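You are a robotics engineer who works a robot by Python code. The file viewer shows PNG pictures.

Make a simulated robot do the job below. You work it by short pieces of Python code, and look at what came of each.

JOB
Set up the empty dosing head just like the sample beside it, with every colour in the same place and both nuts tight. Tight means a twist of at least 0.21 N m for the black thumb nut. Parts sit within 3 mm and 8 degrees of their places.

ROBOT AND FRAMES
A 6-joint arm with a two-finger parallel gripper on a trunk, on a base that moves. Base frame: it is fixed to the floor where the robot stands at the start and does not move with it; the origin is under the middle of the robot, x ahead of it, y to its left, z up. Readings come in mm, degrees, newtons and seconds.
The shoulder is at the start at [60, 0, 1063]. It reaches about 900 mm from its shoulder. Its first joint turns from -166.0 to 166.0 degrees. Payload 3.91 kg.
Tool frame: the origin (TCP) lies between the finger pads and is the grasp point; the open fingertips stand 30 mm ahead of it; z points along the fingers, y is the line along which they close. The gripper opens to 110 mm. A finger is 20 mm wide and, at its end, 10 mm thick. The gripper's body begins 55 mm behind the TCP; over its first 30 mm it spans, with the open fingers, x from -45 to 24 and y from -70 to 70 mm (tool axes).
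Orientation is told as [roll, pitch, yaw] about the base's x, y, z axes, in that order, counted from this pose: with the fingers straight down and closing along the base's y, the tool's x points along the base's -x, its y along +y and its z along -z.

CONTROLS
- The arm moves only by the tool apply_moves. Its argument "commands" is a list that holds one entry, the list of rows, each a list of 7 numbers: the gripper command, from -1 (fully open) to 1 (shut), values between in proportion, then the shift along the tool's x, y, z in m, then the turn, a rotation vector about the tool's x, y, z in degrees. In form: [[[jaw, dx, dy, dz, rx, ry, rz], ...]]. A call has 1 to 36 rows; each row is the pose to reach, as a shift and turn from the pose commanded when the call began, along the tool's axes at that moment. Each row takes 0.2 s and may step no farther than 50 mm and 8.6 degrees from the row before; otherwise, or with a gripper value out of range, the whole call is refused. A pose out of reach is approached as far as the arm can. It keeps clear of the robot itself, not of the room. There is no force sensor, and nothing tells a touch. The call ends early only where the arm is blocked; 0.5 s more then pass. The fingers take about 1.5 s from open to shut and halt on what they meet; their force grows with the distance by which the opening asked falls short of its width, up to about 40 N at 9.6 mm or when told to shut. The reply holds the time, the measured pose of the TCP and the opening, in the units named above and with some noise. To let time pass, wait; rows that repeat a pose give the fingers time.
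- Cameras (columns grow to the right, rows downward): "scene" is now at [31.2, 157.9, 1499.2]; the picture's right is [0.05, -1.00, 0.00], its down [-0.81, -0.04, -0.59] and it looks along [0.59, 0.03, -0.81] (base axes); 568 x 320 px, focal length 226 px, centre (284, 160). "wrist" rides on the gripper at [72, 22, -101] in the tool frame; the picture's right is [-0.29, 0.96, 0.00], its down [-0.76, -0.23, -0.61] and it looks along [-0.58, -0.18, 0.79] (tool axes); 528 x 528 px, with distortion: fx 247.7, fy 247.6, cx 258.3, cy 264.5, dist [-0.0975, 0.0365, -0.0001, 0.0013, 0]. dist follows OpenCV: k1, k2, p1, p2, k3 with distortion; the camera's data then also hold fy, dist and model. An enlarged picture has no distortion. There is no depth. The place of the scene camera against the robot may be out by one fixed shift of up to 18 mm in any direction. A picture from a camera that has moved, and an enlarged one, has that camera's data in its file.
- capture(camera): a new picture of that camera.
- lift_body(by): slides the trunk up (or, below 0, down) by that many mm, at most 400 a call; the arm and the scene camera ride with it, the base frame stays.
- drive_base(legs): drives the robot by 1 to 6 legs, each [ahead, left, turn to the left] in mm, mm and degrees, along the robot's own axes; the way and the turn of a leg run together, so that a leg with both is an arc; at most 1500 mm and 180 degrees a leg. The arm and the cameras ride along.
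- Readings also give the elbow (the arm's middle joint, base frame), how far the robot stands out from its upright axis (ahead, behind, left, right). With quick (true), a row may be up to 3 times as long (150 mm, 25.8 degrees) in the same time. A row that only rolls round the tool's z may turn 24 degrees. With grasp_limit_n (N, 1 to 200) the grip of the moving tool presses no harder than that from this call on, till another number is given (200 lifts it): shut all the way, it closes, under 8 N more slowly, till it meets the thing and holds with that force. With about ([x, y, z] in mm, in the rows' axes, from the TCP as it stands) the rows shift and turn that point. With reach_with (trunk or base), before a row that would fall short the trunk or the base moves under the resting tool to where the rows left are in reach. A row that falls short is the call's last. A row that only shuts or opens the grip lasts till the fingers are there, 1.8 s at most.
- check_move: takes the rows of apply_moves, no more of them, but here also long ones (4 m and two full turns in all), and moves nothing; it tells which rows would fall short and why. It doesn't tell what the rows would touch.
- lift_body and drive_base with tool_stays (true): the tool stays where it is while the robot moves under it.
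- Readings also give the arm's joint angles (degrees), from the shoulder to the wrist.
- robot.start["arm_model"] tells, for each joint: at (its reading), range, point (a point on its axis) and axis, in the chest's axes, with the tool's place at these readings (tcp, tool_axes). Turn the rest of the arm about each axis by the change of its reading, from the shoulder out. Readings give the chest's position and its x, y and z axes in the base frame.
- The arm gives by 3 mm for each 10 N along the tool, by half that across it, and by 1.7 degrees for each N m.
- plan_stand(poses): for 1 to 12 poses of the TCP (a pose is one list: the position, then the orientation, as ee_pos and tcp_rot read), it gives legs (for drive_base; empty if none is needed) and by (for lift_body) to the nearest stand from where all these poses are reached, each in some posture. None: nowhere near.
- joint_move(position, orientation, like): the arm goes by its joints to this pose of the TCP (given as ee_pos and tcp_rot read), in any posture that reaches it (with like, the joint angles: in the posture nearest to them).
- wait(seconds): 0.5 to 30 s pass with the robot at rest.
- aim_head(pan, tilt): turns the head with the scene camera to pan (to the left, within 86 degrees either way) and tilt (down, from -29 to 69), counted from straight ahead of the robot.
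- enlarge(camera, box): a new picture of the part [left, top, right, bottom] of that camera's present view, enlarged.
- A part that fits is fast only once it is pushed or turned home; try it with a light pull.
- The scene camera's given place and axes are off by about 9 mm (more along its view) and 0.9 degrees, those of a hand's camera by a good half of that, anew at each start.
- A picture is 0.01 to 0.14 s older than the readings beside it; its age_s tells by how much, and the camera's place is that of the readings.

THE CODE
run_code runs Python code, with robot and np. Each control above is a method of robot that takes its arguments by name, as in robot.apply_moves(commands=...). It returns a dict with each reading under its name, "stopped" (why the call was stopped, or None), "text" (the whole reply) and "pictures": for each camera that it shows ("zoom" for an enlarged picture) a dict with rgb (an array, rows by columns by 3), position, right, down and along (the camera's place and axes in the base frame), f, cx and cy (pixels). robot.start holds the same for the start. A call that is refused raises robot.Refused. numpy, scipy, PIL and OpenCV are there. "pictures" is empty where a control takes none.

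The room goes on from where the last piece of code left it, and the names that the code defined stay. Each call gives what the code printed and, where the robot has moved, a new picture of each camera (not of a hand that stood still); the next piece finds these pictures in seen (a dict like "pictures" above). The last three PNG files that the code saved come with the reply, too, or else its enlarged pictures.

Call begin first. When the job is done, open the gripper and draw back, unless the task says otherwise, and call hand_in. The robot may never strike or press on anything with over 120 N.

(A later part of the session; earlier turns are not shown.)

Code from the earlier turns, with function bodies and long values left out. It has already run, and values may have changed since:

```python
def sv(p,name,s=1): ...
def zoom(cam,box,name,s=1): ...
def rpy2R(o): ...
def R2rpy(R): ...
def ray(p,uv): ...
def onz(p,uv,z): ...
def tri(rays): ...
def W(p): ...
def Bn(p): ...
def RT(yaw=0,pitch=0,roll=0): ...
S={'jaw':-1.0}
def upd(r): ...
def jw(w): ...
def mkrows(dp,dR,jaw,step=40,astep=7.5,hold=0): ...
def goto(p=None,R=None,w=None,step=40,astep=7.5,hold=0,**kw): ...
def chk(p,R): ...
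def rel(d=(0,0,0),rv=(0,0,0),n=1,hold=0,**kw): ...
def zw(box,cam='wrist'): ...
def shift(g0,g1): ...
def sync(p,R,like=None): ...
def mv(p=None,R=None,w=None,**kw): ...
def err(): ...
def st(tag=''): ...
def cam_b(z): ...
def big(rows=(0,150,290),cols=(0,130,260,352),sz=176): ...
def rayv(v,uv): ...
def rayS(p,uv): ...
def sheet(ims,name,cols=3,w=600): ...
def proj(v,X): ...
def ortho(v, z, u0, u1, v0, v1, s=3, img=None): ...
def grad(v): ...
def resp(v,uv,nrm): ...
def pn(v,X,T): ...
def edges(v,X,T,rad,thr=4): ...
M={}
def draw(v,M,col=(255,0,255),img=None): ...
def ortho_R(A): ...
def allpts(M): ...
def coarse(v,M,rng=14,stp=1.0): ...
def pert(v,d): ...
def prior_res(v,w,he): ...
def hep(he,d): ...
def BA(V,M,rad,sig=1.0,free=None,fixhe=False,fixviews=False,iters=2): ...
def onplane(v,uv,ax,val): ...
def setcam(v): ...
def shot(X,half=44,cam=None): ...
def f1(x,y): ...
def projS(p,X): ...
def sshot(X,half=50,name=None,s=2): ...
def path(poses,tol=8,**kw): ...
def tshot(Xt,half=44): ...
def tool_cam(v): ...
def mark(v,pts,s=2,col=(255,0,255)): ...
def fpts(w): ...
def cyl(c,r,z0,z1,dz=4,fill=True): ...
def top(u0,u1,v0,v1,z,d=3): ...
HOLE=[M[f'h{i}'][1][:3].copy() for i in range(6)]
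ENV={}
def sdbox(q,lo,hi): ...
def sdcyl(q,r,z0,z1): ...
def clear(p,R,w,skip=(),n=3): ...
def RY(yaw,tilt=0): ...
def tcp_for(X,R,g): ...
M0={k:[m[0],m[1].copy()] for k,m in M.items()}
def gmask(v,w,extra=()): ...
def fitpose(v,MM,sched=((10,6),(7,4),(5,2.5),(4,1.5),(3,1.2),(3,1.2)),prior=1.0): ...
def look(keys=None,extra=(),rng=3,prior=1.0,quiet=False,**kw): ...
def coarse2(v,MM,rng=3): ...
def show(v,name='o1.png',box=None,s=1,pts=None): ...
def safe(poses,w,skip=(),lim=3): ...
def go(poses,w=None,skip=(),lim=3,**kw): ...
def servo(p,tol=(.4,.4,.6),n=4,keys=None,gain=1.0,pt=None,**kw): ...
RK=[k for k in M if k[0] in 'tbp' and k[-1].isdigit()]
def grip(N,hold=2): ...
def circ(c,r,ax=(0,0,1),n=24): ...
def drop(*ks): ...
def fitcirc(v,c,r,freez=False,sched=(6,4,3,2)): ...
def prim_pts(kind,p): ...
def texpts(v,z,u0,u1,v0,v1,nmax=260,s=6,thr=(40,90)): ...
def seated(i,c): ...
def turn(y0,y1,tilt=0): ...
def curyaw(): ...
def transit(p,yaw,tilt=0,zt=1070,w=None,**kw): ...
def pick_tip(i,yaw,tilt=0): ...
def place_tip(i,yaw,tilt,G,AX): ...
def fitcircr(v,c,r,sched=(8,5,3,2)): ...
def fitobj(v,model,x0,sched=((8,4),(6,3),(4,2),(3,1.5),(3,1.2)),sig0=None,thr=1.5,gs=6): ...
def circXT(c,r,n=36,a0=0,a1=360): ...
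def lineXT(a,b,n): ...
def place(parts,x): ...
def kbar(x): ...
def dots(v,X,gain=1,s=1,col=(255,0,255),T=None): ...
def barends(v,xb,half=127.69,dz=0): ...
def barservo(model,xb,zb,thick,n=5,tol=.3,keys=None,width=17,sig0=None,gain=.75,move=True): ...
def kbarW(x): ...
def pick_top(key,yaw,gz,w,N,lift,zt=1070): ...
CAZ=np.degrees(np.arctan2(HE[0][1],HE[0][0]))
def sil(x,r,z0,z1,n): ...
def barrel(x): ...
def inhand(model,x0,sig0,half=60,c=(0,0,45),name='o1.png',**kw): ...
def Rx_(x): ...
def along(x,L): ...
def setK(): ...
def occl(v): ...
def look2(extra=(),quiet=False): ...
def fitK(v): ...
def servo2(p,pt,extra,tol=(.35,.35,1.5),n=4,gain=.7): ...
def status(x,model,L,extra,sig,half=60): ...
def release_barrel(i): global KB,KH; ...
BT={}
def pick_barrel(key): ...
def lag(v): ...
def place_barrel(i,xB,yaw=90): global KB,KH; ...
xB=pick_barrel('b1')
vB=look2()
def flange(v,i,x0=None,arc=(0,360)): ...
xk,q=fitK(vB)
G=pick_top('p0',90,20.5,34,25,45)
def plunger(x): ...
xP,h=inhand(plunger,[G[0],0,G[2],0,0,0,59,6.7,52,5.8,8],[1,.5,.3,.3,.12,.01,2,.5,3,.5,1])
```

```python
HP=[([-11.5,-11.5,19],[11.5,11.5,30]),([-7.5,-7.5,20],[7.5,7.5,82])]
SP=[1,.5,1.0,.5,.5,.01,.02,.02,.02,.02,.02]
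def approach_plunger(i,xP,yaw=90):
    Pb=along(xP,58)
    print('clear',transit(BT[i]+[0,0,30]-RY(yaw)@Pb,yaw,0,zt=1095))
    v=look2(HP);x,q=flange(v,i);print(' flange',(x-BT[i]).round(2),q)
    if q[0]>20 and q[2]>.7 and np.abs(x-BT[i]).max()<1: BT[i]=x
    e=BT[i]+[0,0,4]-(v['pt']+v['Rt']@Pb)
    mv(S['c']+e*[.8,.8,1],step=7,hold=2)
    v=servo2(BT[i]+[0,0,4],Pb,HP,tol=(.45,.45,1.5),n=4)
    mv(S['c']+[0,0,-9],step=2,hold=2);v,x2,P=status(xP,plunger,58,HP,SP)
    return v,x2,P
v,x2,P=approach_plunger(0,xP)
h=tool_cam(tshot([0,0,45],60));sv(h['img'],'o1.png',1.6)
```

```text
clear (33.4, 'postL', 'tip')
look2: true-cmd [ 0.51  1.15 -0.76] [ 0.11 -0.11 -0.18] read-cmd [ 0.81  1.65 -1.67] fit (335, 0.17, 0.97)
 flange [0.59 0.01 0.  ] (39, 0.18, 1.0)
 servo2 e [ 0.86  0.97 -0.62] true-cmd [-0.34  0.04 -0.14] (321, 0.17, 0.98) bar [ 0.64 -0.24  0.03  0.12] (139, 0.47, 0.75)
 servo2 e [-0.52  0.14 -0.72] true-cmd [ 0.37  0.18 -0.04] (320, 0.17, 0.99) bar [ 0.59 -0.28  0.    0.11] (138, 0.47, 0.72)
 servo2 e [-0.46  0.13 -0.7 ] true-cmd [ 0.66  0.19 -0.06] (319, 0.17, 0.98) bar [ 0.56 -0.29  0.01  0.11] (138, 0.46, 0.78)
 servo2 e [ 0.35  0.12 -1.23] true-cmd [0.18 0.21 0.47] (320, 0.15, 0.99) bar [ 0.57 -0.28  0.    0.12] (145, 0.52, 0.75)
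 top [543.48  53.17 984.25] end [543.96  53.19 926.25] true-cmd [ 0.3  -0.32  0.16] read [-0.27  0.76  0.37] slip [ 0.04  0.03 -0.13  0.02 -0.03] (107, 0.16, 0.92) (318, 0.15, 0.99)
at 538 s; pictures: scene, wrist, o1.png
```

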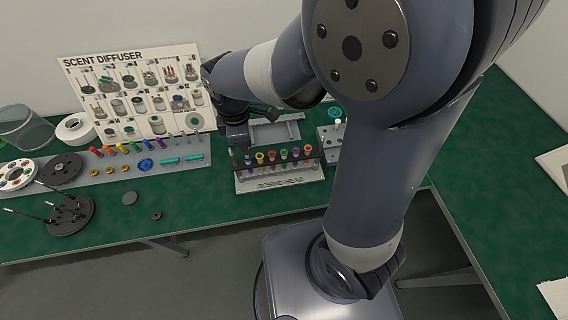

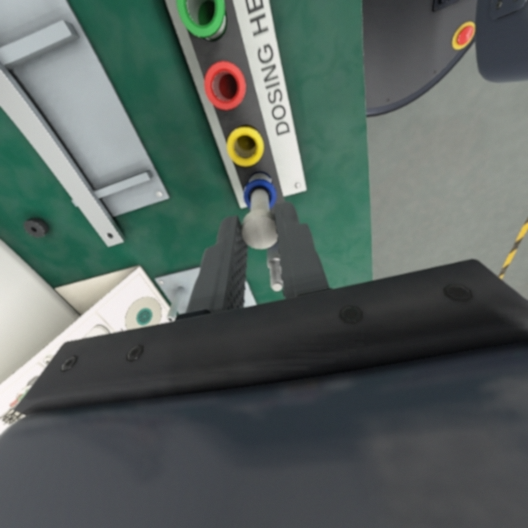

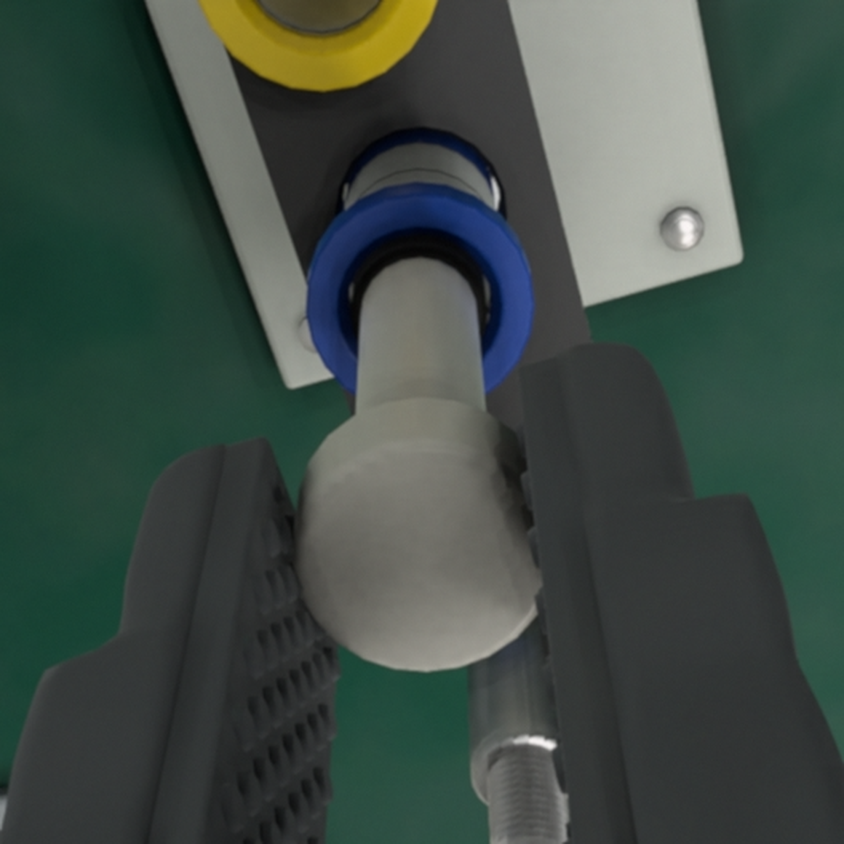

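```python
for dz in(-9,-9):
    mv(S['c']+[0,0,dz],step=3,hold=2);v,x2,P=status(xP,plunger,58,HP,SP)
    if lag(v)>1.8: raise RuntimeError('resists')
for k in range(6):
    mv(S['c']+[0,0,-1.3],step=1.5,hold=2);v,x2,P=status(xP,plunger,58,HP,SP)
    if lag(v)>1.3 or P[2]+58<961: break
```

```text
top [543.3   52.72 975.52] end [543.72  52.38 917.52] true-cmd [ 0.13 -0.75  0.35] read [-0.18 -0.67 -1.63] slip [ 0.06  0.05 -0.21 -0.03  0.3 ] (98, 0.24, 0.86) (314, 0.16, 0.97)
 top [543.56  53.18 966.55] end [543.98  53.01 908.55] true-cmd [ 0.36 -0.31  0.43] read [-0.62  0.14  1.57] slip [ 0.04  0.02 -0.15 -0.05  0.17] (100, 0.32, 0.81) (306, 0.19, 0.97)
 top [542.92  53.19 965.2 ] end [543.33  53.09 907.2 ] true-cmd [-0.27 -0.31  0.41] read [-0.52  0.1   0.37] slip [ 0.04  0.02 -0.13 -0.03  0.11] (103, 0.33, 0.83) (305, 0.24, 0.98)
 top [543.06  52.96 963.54] end [543.59  53.32 905.54] true-cmd [-0.13 -0.54  0.14] read [-0.67 -1.13  0.27] slip [ 0.03  0.01 -0.04  0.1  -0.37] (103, 0.31, 0.78) (305, 0.25, 0.97)
 top [543.19  52.75 962.07] end [543.63  52.79 904.07] true-cmd [ 0.   -0.74 -0.09] read [-0.55 -0.53 -0.63] slip [ 0.04  0.02 -0.11  0.01 -0.06] (95, 0.32, 0.68) (305, 0.25, 0.98)
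 top [543.51  53.06 961.4 ] end [544.06  53.16 903.4 ] true-cmd [ 0.31 -0.43  0.54] read [-0.29 -0.41  0.07] slip [ 0.04  0.02 -0.1   0.08 -0.1 ] (94, 0.29, 0.78) (303, 0.24, 0.97)
 top [543.14  53.59 961.06] end [543.76  54.04 903.07] true-cmd [-0.11  0.04  1.61] read [-0.73 -0.14  1.27] slip [ 0.01 -0.    0.01  0.09 -0.41] (94, 0.34, 0.76) (301, 0.25, 0.95)
at 543 s; pictures: scene, wrist, 3058_zoom.png, 3059_zoom.png, 3060_zoom.png
```

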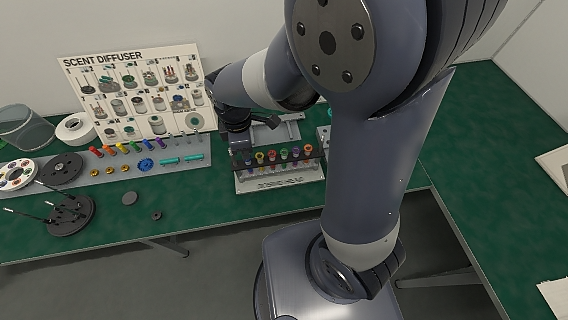

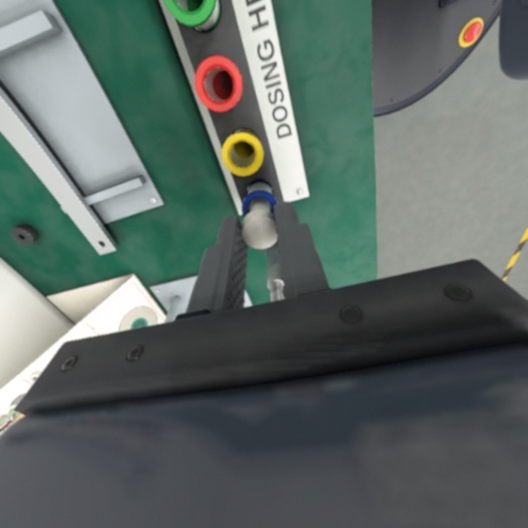

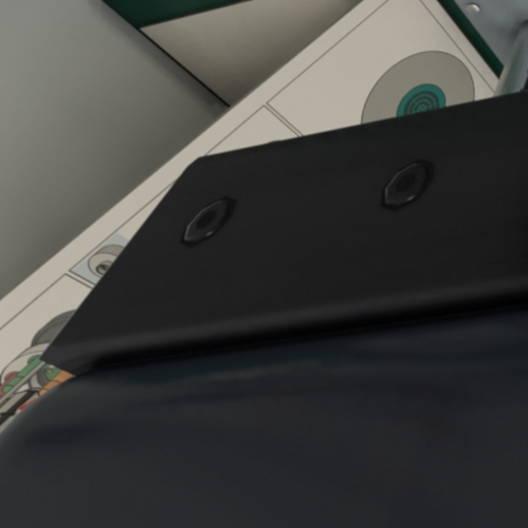

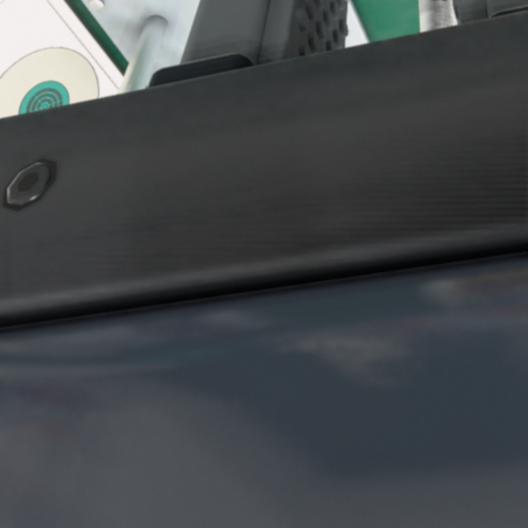

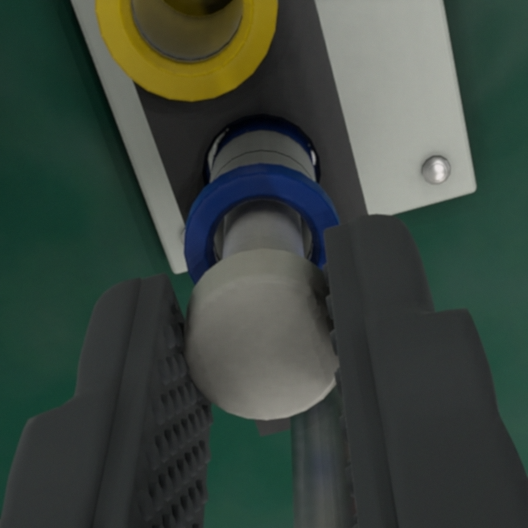

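```python
PT={}
def head(v,i,c=None):
    c=np.r_[HOLE[i][:2],961.4] if c is None else c;az=np.degrees(np.arctan2(*(v['C']-c)[1::-1]))
    def mod(x): return place([circXT([0,0,0],10.42,40,az+95,az+265),circXT([0,0,-7.4],10.42,24,az-65,az+65)],np.r_[x,0,0,0])
    x,q=fitobj(dict(v,mask=v['mask0']),mod,c,sig0=[2,2,.4],sched=((14,7),(10,5),(6,3),(4,2),(3,1.5),(3,1.2)));return x,q,mod
def release_plunger(i):
    mv(S['c']+[0,0,max(0,lag(v_last)-.2)],hold=1);mv(w=32,hold=3);mv(S['c']+[0,0,40],step=10,hold=2)
    ENV[f'P{i}']=np.vstack([cyl(HOLE[i],6,930,954),cyl(HOLE[i],10.5,954,962)])
    v=look2();x,q,mod=head(v,i);PT[i]=x;print('plunger head',x-np.r_[HOLE[i][:2],0],q)
    h=shot(np.r_[HOLE[i][:2],945],50);h['C'],h['Rc']=v['C'],v['Rc'];sv(dots(h,mod(x)[0],1.2,1.5),'o2.png')
def pick_plunger(key):
    G=pick_top(key,90,20.5,34,25,45)
    x,h=inhand(plunger,[G[0],0,G[2],0,0,0,57.9,6.89,51.14,6.02,7.38],[1,.5,.4,.3,.3,.01,.03,.03,.03,.03,.03]);return x
v_last=v;release_plunger(0)
xP=pick_plunger('p1')
```

```text
look2: true-cmd [-0.37 -0.36  0.19] [-0.03 -0.09 -0.2 ] read-cmd [-0.49 -1.2   0.06] fit (330, 0.13, 0.97)
plunger head [  0.22   -0.215 961.667] (63, 0.24, 1.0)
clear (24.7, 'p2', 'tip')
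 servo e [-1.05  0.01 -0.02] rot [ 0.04 -0.03 -0.16] true-cmd [ 1.04 -0.02  0.02] (249, 0.5, 0.73)
 servo e [ 0.37 -0.54 -0.58] rot [ 0.05  0.   -0.16] true-cmd [0.42 0.52 0.58] (249, 0.53, 0.73)
 servo e [ 1.61 -1.23 -0.06] rot [ 0.07  0.01 -0.16] true-cmd [-0.82  1.2   0.64] (235, 0.59, 0.69)
 servo e [-0.1  -0.17 -0.5 ] rot [ 0.06 -0.   -0.16] true-cmd [-0.31  1.07  1.08] (237, 0.52, 0.7)
grip cmd [ 676.85 -270.49  887.51] [ 0.  0. 90.] err [-0.02  0.26  1.49] [-0.1  0.2 -0.1] w 19.6 q [17.7, 45.0, 0.0, 87.1, -0.2, 48.0, -107.2] t 554.8
 cmd [ 676.85 -270.49  932.51] [ 0.  0. 90.] err [0.13 0.09 0.29] [-0.1  0.3 -0.1] w 19.6 q [17.6, 40.1, 0.0, 85.8, -0.1, 54.2, -107.2] t 556.5
G [ 0.167  0.    21.002]
 inhand [ 0.23  0.08 21.2   0.32 -0.14  0.   57.9   6.89 51.14  6.02  7.38] (108, 0.22, 0.94)
at 557 s; pictures: scene, wrist, o2.png, o1.png
```

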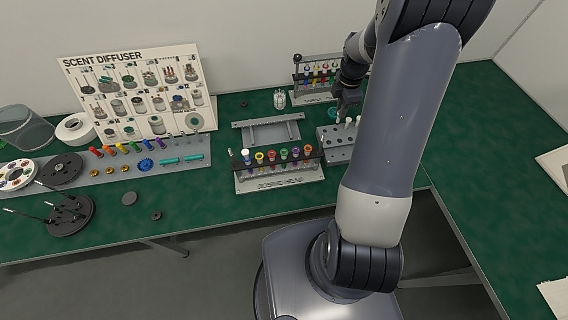

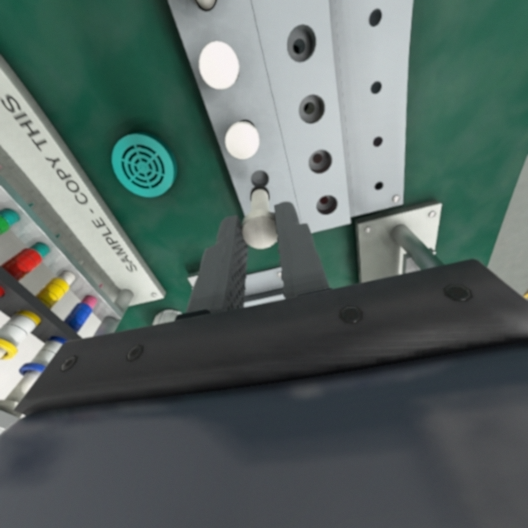

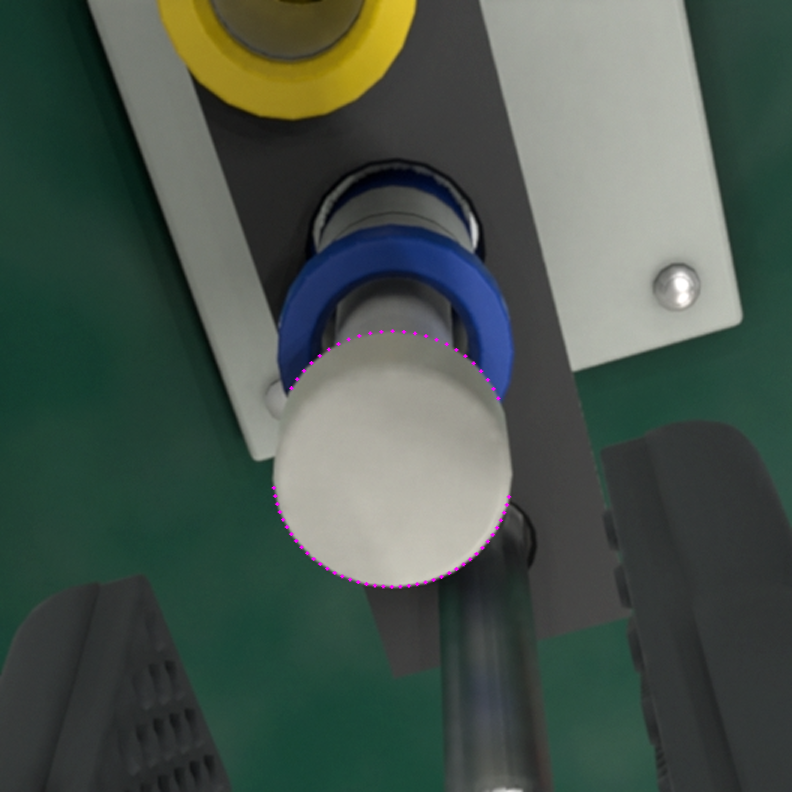

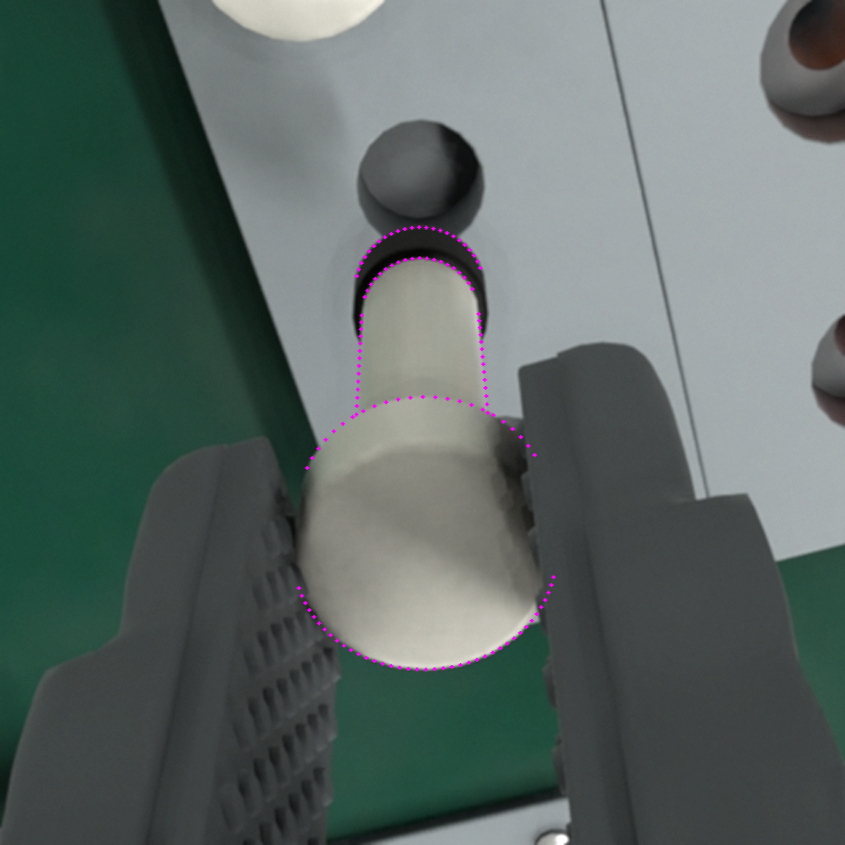

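```python
def place_plunger(i,xP,yaw=90):
    global v_last
    v,x2,P=approach_plunger(i,xP,yaw)
    if lag(v)>1.8 or abs(x2[2]-xP[2])>1.3: raise RuntimeError('caught at the mouth')
    mv(S['c']+[0,0,966-(P[2]+58)],step=3,hold=2);v,x2,P=status(xP,plunger,58,HP,SP)
    if lag(v)>1.8: raise RuntimeError('resists')
    for k in range(5):
        Tp=v['pt']+v['Rt']@x2[:3];e=np.clip(.5*((BT[i][:2]+HOLE[i][:2])/2-Tp[:2]),-.5,.5)
        mv(S['c']+[*e,-3 if k==0 else -1.2],step=1.5,hold=2);v,x2,P=status(xP,plunger,58,HP,SP)
        if lag(v)>1.6 or P[2]+58<961.7: break
    if P[2]+58>962.3: raise RuntimeError('plunger high')
    v_last=v;release_plunger(i)
place_plunger(1,xP)
xP=pick_plunger('p2')
```

```text
clear (50.3, 'P0', 'tip')
look2: true-cmd [ 0.91 -0.19 -0.26] [-0.03  0.09 -0.18] read-cmd [ 1.61  0.54 -0.09] fit (413, 0.18, 0.98)
 flange [0.13 0.61 0.01] (37, 0.98, 0.51)
 servo2 e [0.36 0.48 0.15] true-cmd [ 0.47 -0.58 -0.41] (404, 0.16, 1.0) bar [ 0.08 -0.32 -0.03  0.13] (132, 0.68, 0.63)
 servo2 e [ 0.13  0.33 -0.01] true-cmd [ 0.42 -0.76 -0.25] (405, 0.16, 0.99) bar [ 0.09 -0.26 -0.04  0.14] (141, 0.79, 0.59)
 top [542.23  19.19 983.11] end [542.44  19.28 925.12] true-cmd [-0.25  0.29 -0.15] read [-1.23  0.28  0.45] slip [-0.09  0.03  0.18  0.04  0.04] (108, 0.22, 0.84) (397, 0.15, 1.0)
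 top [542.48  17.96 966.26] end [542.51  17.36 908.26] true-cmd [ 0.   -0.84 -0.15] read [ 0.52 -1.03 -1.03] slip [-0.01  0.04 -0.08 -0.13  0.67] (101, 0.34, 0.82) (386, 0.16, 1.0)
 top [543.28  18.21 963.62] end [543.47  18.18 905.62] true-cmd [ 0.28 -0.83  0.33] read [ 0.45 -1.52  0.47] slip [-0.03  0.01  0.05 -0.01  0.1 ] (104, 0.35, 0.73) (384, 0.2, 1.0)
 top [542.97  18.38 962.9 ] end [543.11  18.17 904.9 ] true-cmd [-0.19 -0.75  0.78] read [-0.01 -0.97  1.57] slip [-0.02  0.03  0.01 -0.05  0.27] (103, 0.36, 0.78) (384, 0.2, 0.99)
 top [543.24  18.1  961.31] end [543.51  18.33 903.31] true-cmd [-0.26 -1.06  0.47] read [-0.87 -0.13  1.17] slip [-0.04  0.02  0.1   0.08 -0.17] (108, 0.37, 0.71) (383, 0.21, 0.97)
look2: true-cmd [-0.43 -0.32 -0.14] [-0.07  0.16 -0.16] read-cmd [-0.66 -0.43 -0.21] fit (409, 0.15, 0.99)
plunger head [ -0.31   -0.623 961.426] (62, 0.35, 0.95)
clear (24.7, 'p3', 'tip')
 servo e [-2.02 -0.43 -0.23] rot [ 0.01 -0.13 -0.18] true-cmd [1.97 0.43 0.23] (261, 0.51, 0.73)
 servo e [ 0.25 -0.1  -0.79] rot [ 0.01 -0.09 -0.17] true-cmd [1.23 0.42 0.79] (263, 0.58, 0.74)
 servo e [ 1.08 -0.11  0.78] rot [-0.03 -0.1  -0.17] true-cmd [0.4  0.44 0.01] (247, 0.55, 0.7)
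 servo e [ 0.44 -0.21  0.21] rot [-0.02 -0.1  -0.18] true-cmd [ 0.23  0.54 -0.01] (250, 0.56, 0.71)
grip cmd [ 675.82 -309.8   887.91] [ 0.  0. 90.] err [ 0.41 -0.67 -0.11] [-0.1  0.1 -0.1] w 19.3 q [22.3, 46.4, 0.0, 84.4, -0.1, 49.2, -111.9] t 579.8
 cmd [ 675.82 -309.8   932.91] [ 0.  0. 90.] err [ 0.13 -1.41 -0.51] [ 0.   0.1 -0.1] w 19.3 q [22.4, 41.7, 0.0, 83.3, -0.1, 55.1, -112.0] t 581.5
G [ 0.211  0.    20.286]
 inhand [ 0.49 -0.03 20.71  0.81 -0.45  0.   57.9   6.89 51.14  6.02  7.38] (108, 0.29, 0.87)
at 582 s; pictures: scene, wrist, o2.png, o1.png
```

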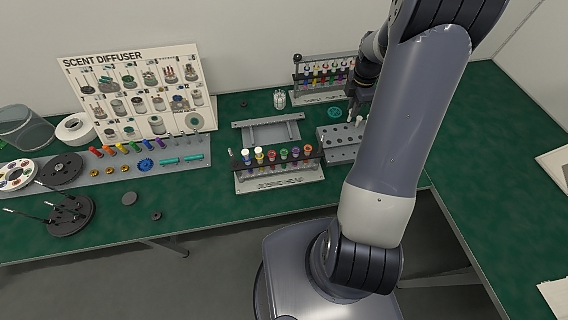

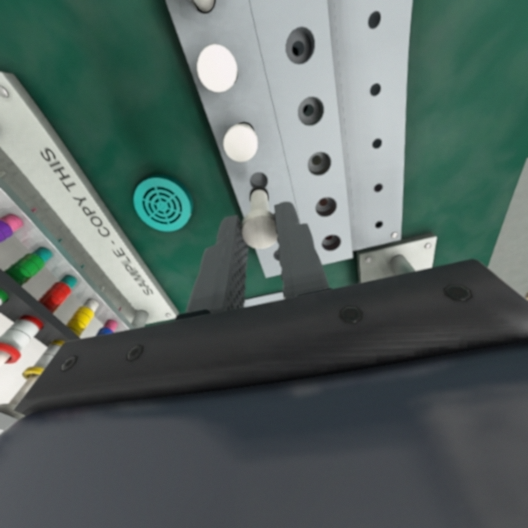

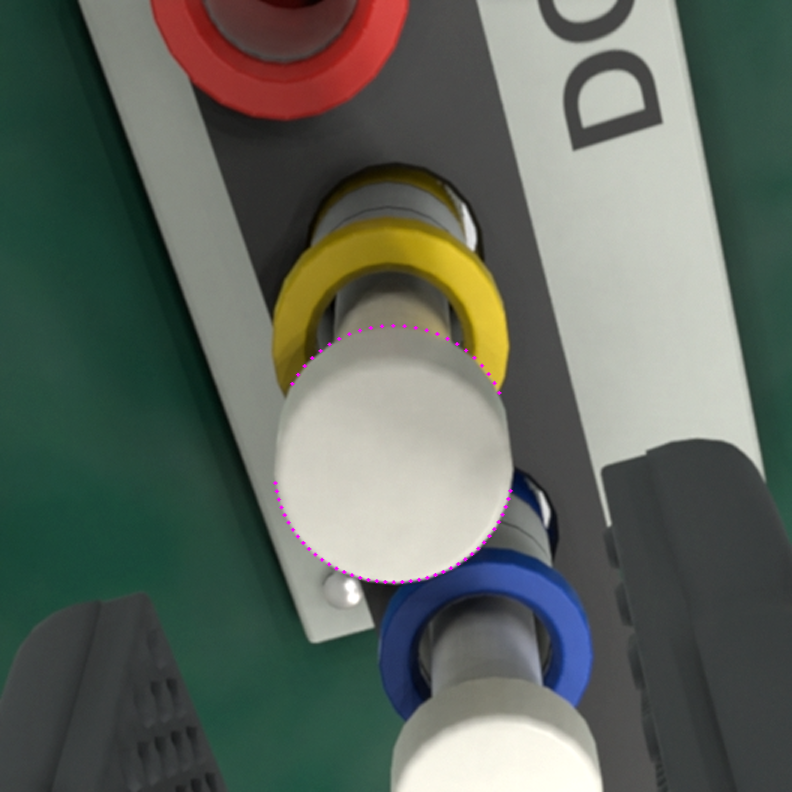

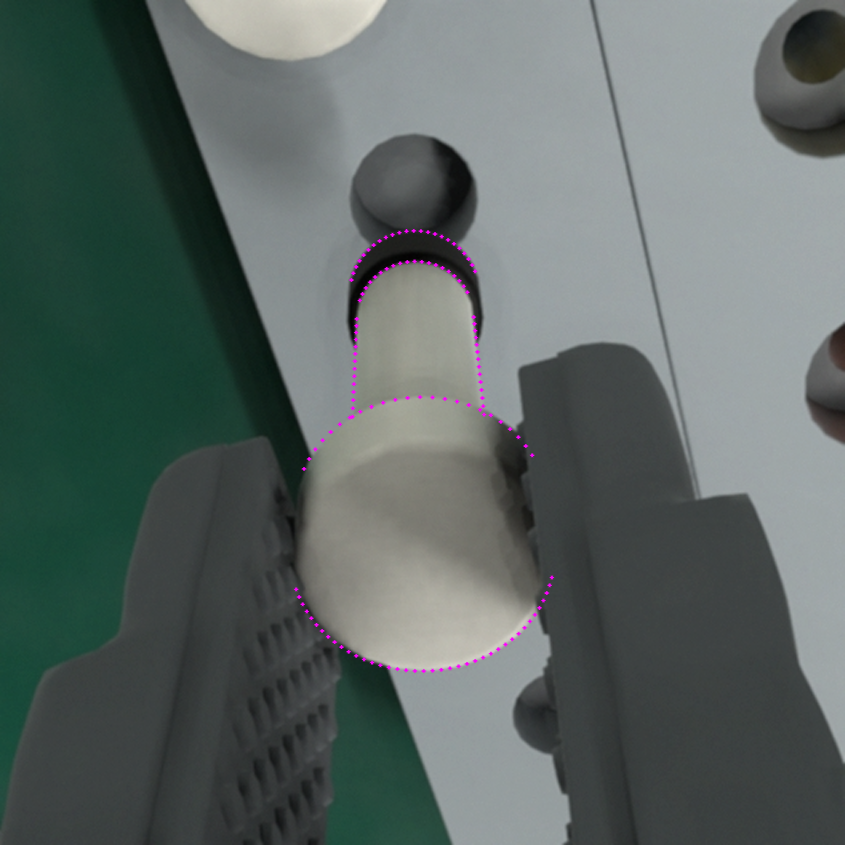

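```python
assert 1 in PT and 'p2' not in M and 18<S['w']<21
place_plunger(2,xP)
xP=pick_plunger('p3')
```

```text
clear (49.8, 'P1', 'tip')
look2: true-cmd [-0.2  -1.08  0.25] [-0.04  0.03 -0.19] read-cmd [-1.19 -1.44 -0.01] fit (449, 0.16, 0.98)
 flange [ 0.07 -0.26 -0.  ] (38, 0.16, 0.95)
 servo2 e [-0.   -0.68 -0.32] true-cmd [-0.12 -0.26  0.56] (425, 0.13, 0.99) bar [ 0.07 -0.38 -0.03  0.17] (147, 0.81, 0.59)
 servo2 e [-0.11  0.56 -0.02] true-cmd [-0.01 -1.02  0.26] (426, 0.13, 0.99) bar [ 0.11 -0.24 -0.05  0.17] (145, 0.82, 0.56)
 servo2 e [-0.42 -0.05  0.31] true-cmd [ 0.28 -0.8  -0.06] (426, 0.13, 0.99) bar [ 0.1  -0.33 -0.03  0.16] (139, 0.84, 0.58)
 top [543.32 -17.53 983.04] end [544.32 -16.98 925.05] true-cmd [-0.08 -0.46  0.08] read [-0.99 -0.3   0.14] slip [ 0.01  0.17 -0.02  0.24 -0.11] (105, 0.2, 0.89) (408, 0.13, 1.0)
 top [543.42 -17.53 965.8 ] end [544.21 -17.76 907.8 ] true-cmd [ 0.03 -0.41 -0.29] read [-0.74  0.35 -0.01] slip [ 0.05  0.19 -0.2   0.05  0.66] (100, 0.41, 0.71) (401, 0.15, 1.0)
 top [543.56 -17.23 962.43] end [544.46 -16.92 904.44] true-cmd [-0.22 -0.17 -0.52] read [-2.17  0.64 -1.41] slip [ 0.02  0.16 -0.06  0.15  0.15] (102, 0.36, 0.76) (401, 0.16, 1.0)
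 top [543.91 -17.09 961.54] end [544.88 -16.61 903.55] true-cmd [-0.14  0.1  -0.17] read [-0.44  0.75 -1.11] slip [ 0.02  0.18 -0.02  0.23 -0.02] (102, 0.42, 0.69) (402, 0.16, 1.0)
look2: true-cmd [-0.21  0.21  0.2 ] [-0.02  0.07 -0.16] read-cmd [0.39 0.97 0.49] fit (443, 0.15, 0.99)
plunger head [  0.028  -0.152 961.4  ] (64, 0.22, 0.98)
clear (24.8, 'p4', 'tip')
 servo e [-0.82 -0.99  0.52] rot [-0.02 -0.03 -0.17] true-cmd [ 0.81  1.   -0.52] (256, 0.44, 0.7)
 servo e [ 0.19  0.14 -0.36] rot [-0.03 -0.   -0.19] true-cmd [0.42 0.61 0.36] (256, 0.48, 0.71)
 servo e [ 0.92  0.41 -0.94] rot [-0.05  0.06 -0.18] true-cmd [-0.28  0.35  1.3 ] (252, 0.46, 0.7)
 servo e [ 0.15  0.44 -0.27] rot [-0.06  0.05 -0.17] true-cmd [-0.21  0.01  1.34] (251, 0.44, 0.71)
grip cmd [ 676.69 -349.81  887.07] [ 0.  0. 90.] err [ 0.2  -0.73  0.23] [-0.2  0.  -0.2] w 19.4 q [26.6, 48.4, 0.0, 80.5, -0.2, 51.1, -116.1] t 605.6
 cmd [ 676.69 -349.81  932.07] [ 0.  0. 90.] err [-0.98 -1.02  0.13] [-0.2  0.1 -0.2] w 19.4 q [26.6, 43.7, 0.0, 79.5, -0.2, 56.7, -116.1] t 607.3
G [-0.445  0.    20.774]
 inhand [-0.56  0.04 20.53 -0.2   0.54  0.   57.9   6.89 51.14  6.03  7.38] (107, 0.29, 0.92)
at 607 s; pictures: scene, wrist, o2.png, o1.png
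```

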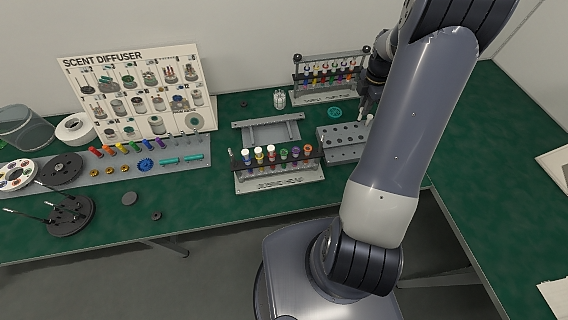

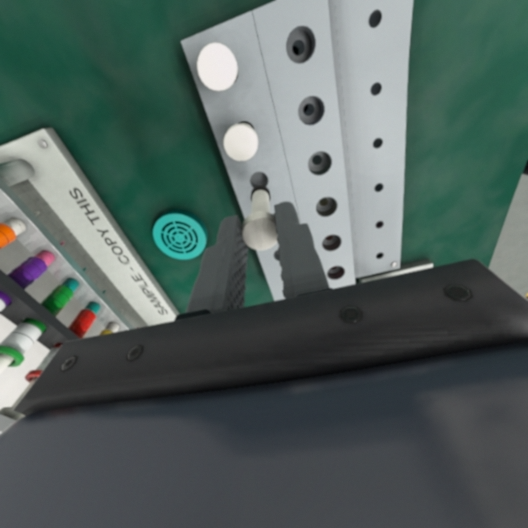

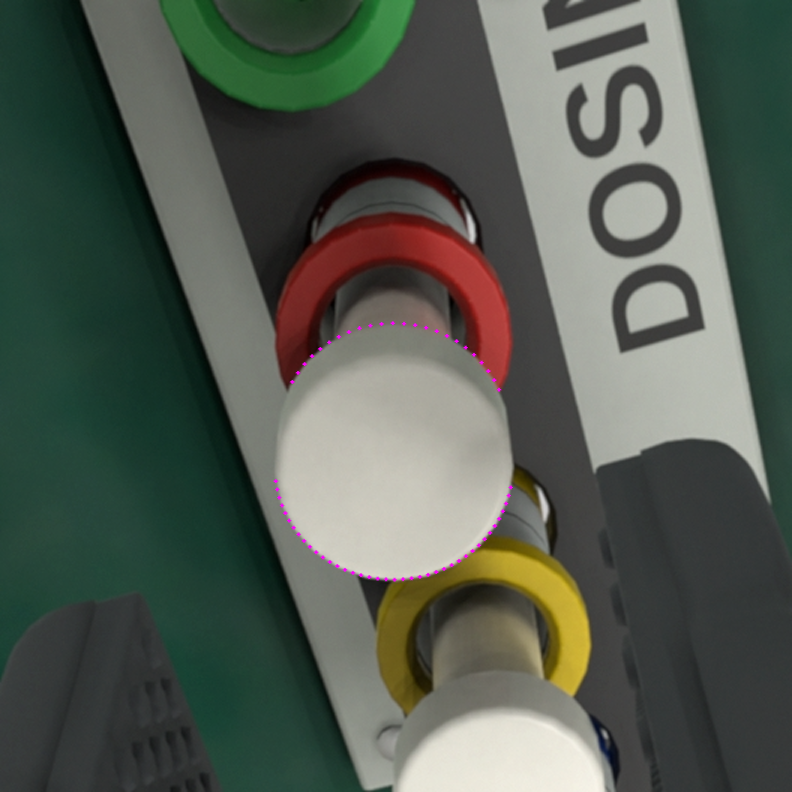

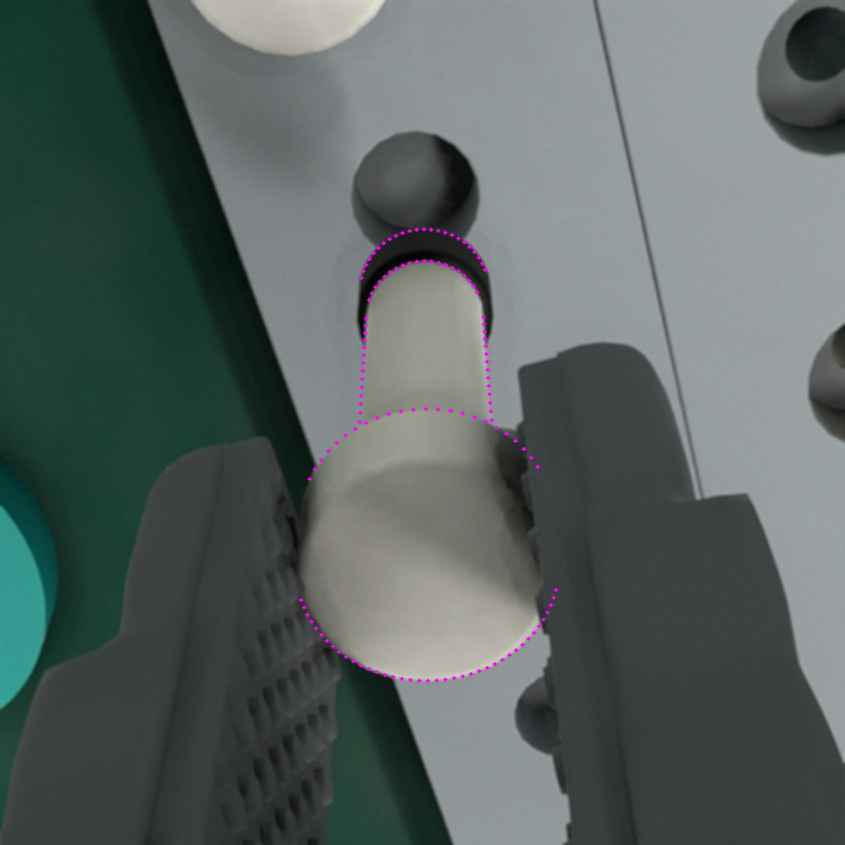

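```python
place_plunger(3,xP)
xP=pick_plunger('p4')
assert 18<S['w']<21
```

```text
clear (49.6, 'P2', 'tip')
look2: true-cmd [ 0.02  0.57 -0.84] [-0.02  0.12 -0.13] read-cmd [-0.23  0.32 -0.12] fit (436, 0.15, 0.99)
 flange [0.31 0.21 0.  ] (38, 0.62, 0.61)
 servo2 e [ 0.56  0.44 -0.02] true-cmd [-0.52  0.08 -0.82] (419, 0.16, 0.99) bar [ 0.27 -0.2  -0.04  0.2 ] (127, 0.52, 0.69)
 servo2 e [ 0.48  0.34 -0.14] true-cmd [-0.82 -0.12 -0.7 ] (418, 0.16, 0.99) bar [ 0.3  -0.11 -0.05  0.19] (128, 0.55, 0.72)
 servo2 e [-0.66 -0.08 -0.67] true-cmd [-0.07  0.05 -0.17] (426, 0.15, 0.99) bar [ 0.19 -0.09 -0.07  0.2 ] (125, 0.58, 0.67)
 servo2 e [ 0.14  0.16 -0.37] true-cmd [-0.38 -0.18 -0.47] (421, 0.14, 0.99) bar [ 0.24 -0.1  -0.05  0.2 ] (131, 0.57, 0.69)
 top [544.67 -53.35 983.66] end [544.37 -54.13 925.67] true-cmd [ 0.25 -1.01 -0.37] read [ 0.87 -1.53 -0.76] slip [-0.04  0.01 -0.   -0.03  0.12] (106, 0.29, 0.84) (419, 0.16, 0.99)
 top [543.57 -52.76 966.58] end [543.08 -54.03 908.6 ] true-cmd [-0.83 -0.37  0.04] read [-1.56 -0.6   0.81] slip [ 0.02  0.02 -0.18 -0.17  0.62] (100, 0.33, 0.84) (396, 0.14, 0.99)
 top [544.68 -52.88 962.62] end [544.39 -53.35 904.62] true-cmd [ 0.02 -0.29 -0.74] read [ 0.09 -0.23 -1.19] slip [-0.01 -0.02 -0.    0.   -0.16] (106, 0.38, 0.77) (398, 0.16, 0.99)
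 top [544.68 -53.26 962.05] end [544.49 -53.55 904.05] true-cmd [ 0.35 -0.49 -0.08] read [ 0.56 -0.54 -0.29] slip [-0.02 -0.01  0.03  0.07 -0.33] (103, 0.38, 0.75) (396, 0.16, 0.99)
 top [543.99 -53.43 961.14] end [543.68 -53.78 903.14] true-cmd [-0.02 -0.63  0.13] read [ 0.21 -0.08  0.41] slip [ 0.03 -0.01 -0.05 -0.06 -0.27] (95, 0.4, 0.72) (393, 0.15, 0.99)
look2: true-cmd [ 0.82 -0.88 -0.37] [-0.09 -0.01 -0.14] read-cmd [ 1.   -0.81 -0.99] fit (406, 0.15, 0.99)
plunger head [ -0.44   -0.47  961.414] (64, 0.26, 0.98)
clear (24.6, 'p5', 'tip')
 servo e [-0.39 -0.81 -0.87] rot [-0.02  0.05 -0.16] true-cmd [0.41 0.82 0.87] (194, 0.46, 0.72)
 servo e [-0.08 -0.56 -0.25] rot [-0.01  0.07 -0.17] true-cmd [0.11 1.17 0.9 ] (195, 0.49, 0.72)
 servo e [ 0.74 -0.49  0.7 ] rot [-0.02  0.08 -0.18] true-cmd [-0.72  1.11  0.2 ] (196, 0.56, 0.7)
 servo e [-0.09 -0.32  0.29] rot [-0.03  0.06 -0.17] true-cmd [-0.44  1.3   0.08] (196, 0.54, 0.7)
grip cmd [ 677.25 -390.29  887.63] [ 0.  0. 90.] err [ 0.55  0.12 -0.13] [-0.2 -0.1 -0.1] w 19.3 q [30.5, 50.5, 0.0, 76.0, -0.2, 53.2, -120.0] t 633.0
 cmd [ 677.25 -390.29  932.63] [ 0.  0. 90.] err [-0.62 -0.71  0.37] [-0.2 -0.1 -0.1] w 19.3 q [30.6, 46.0, 0.0, 75.1, -0.2, 58.7, -120.1] t 635.0
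G [ 0.318  0.    20.207]
 inhand [-0.04 -0.   19.94 -0.28 -0.08 -0.   57.9   6.89 51.14  6.02  7.38] (107, 0.24, 0.94)
at 635 s; pictures: scene, wrist, o2.png, o1.png
```

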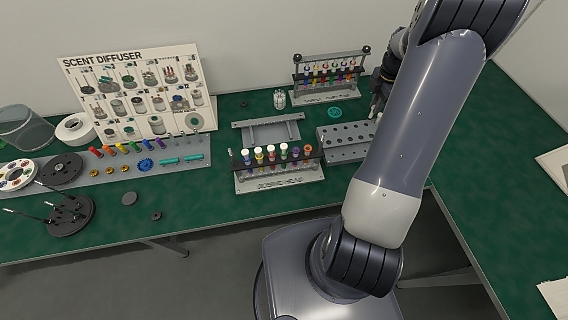

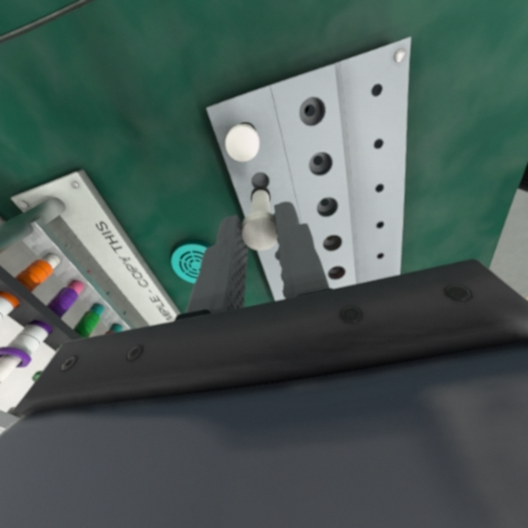

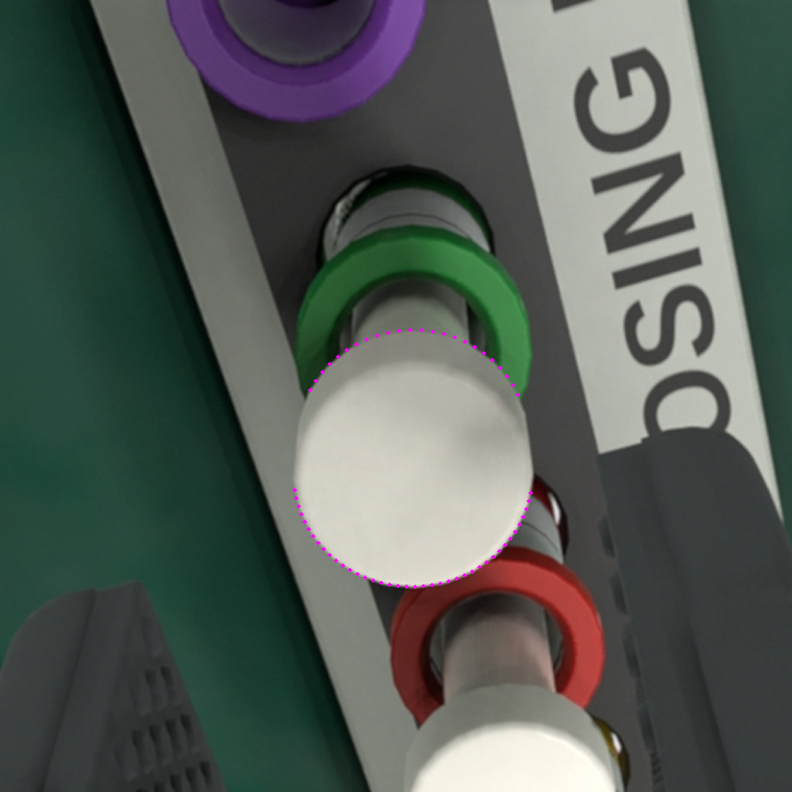

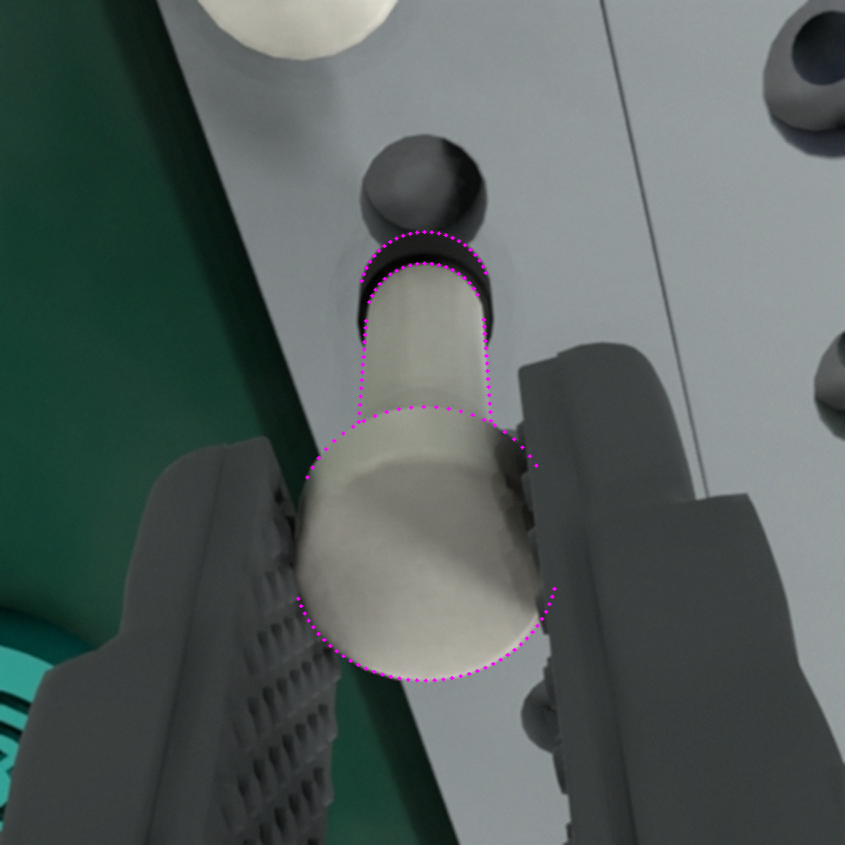

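```python
assert 3 in PT and 'p4' not in M and 18<S['w']<21
place_plunger(4,xP)
xP=pick_plunger('p5')
```

```text
clear (49.1, 'P3', 'tip')
look2: true-cmd [ 0.22 -0.57 -0.78] [-0.01  0.05 -0.12] read-cmd [-0.32 -0.61 -1.03] fit (433, 0.19, 0.96)
 flange [0.47 0.55 0.01] (37, 0.88, 0.57)
 servo2 e [-0.75 -0.59  0.28] true-cmd [ 0.92  0.11 -1.06] (401, 0.19, 0.98) bar [ 0.2   0.11 -0.04  0.14] (93, 0.61, 0.7)
 servo2 e [ 0.03 -0.29  0.54] true-cmd [ 0.69  0.22 -1.32] (401, 0.18, 0.98) bar [ 0.26  0.1  -0.03  0.11] (95, 0.65, 0.64)
 top [543.61 -88.67 983.68] end [543.27 -88.49 925.69] true-cmd [-0.32  0.49 -0.43] read [-0.48  0.61 -1.4 ] slip [ 0.1   0.01 -0.14 -0.01 -0.07] (107, 0.25, 0.85) (386, 0.18, 0.98)
 top [544.1  -89.68 965.58] end [543.68 -89.68 907.58] true-cmd [ 0.18 -0.46 -1.  ] read [ 0.39  0.07 -2.42] slip [ 0.16  0.02 -0.29 -0.08  0.06] (101, 0.32, 0.75) (335, 0.16, 0.98)
 top [543.74 -89.46 962.7 ] end [543.38 -89.07 904.7 ] true-cmd [-0.28 -0.48 -0.81] read [-1.33 -0.2  -0.42] slip [ 0.15  0.02 -0.22  0.01 -0.31] (103, 0.4, 0.75) (328, 0.15, 0.98)
 top [544.1  -89.01 961.35] end [543.78 -88.48 903.36] true-cmd [-0.2  -0.18 -0.93] read [-0.79  0.42 -0.82] slip [ 0.15  0.01 -0.2   0.06 -0.43] (104, 0.41, 0.72) (323, 0.16, 0.98)
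look2: true-cmd [ 0.35  0.16 -1.19] [ 0.02  0.03 -0.11] read-cmd [ 0.93  0.73 -1.82] fit (355, 0.19, 0.97)
plunger head [ -0.389  -0.288 961.434] (64, 0.27, 0.98)
clear (46.5, 'P4', 'tip')
 servo e [-0.4  -2.06 -1.05] rot [ 0.09  0.02 -0.14] true-cmd [0.41 2.03 1.05] (122, 0.38, 0.76)
 servo e [ 0.01 -0.43 -0.22] rot [ 0.05  0.04 -0.11] true-cmd [0.   1.96 1.01] (123, 0.43, 0.8)
 servo e [-0.09  0.29  0.08] rot [ 0.01  0.02 -0.09] true-cmd [0.1  1.25 0.93] (122, 0.38, 0.82)
grip cmd [ 676.69 -430.63  887.19] [ 0.  0. 90.] err [0.77 0.02 0.21] [ 0.   0.1 -0.1] w 19.5 q [34.3, 53.1, 0.0, 70.8, -0.1, 56.0, -123.9] t 658.2
 cmd [ 676.69 -430.63  932.19] [ 0.  0. 90.] err [ 0.19 -1.79 -0.59] [ 0.1  0.2 -0.1] w 19.5 q [34.4, 49.0, 0.0, 69.6, -0.1, 61.5, -123.9] t 659.9
G [-0.293  0.    20.421]
 inhand [-0.67 -0.04 20.28  0.57  0.12  0.   57.9   6.89 51.14  6.02  7.38] (109, 0.23, 0.89)
at 660 s; pictures: scene, wrist, o2.png, o1.png
```

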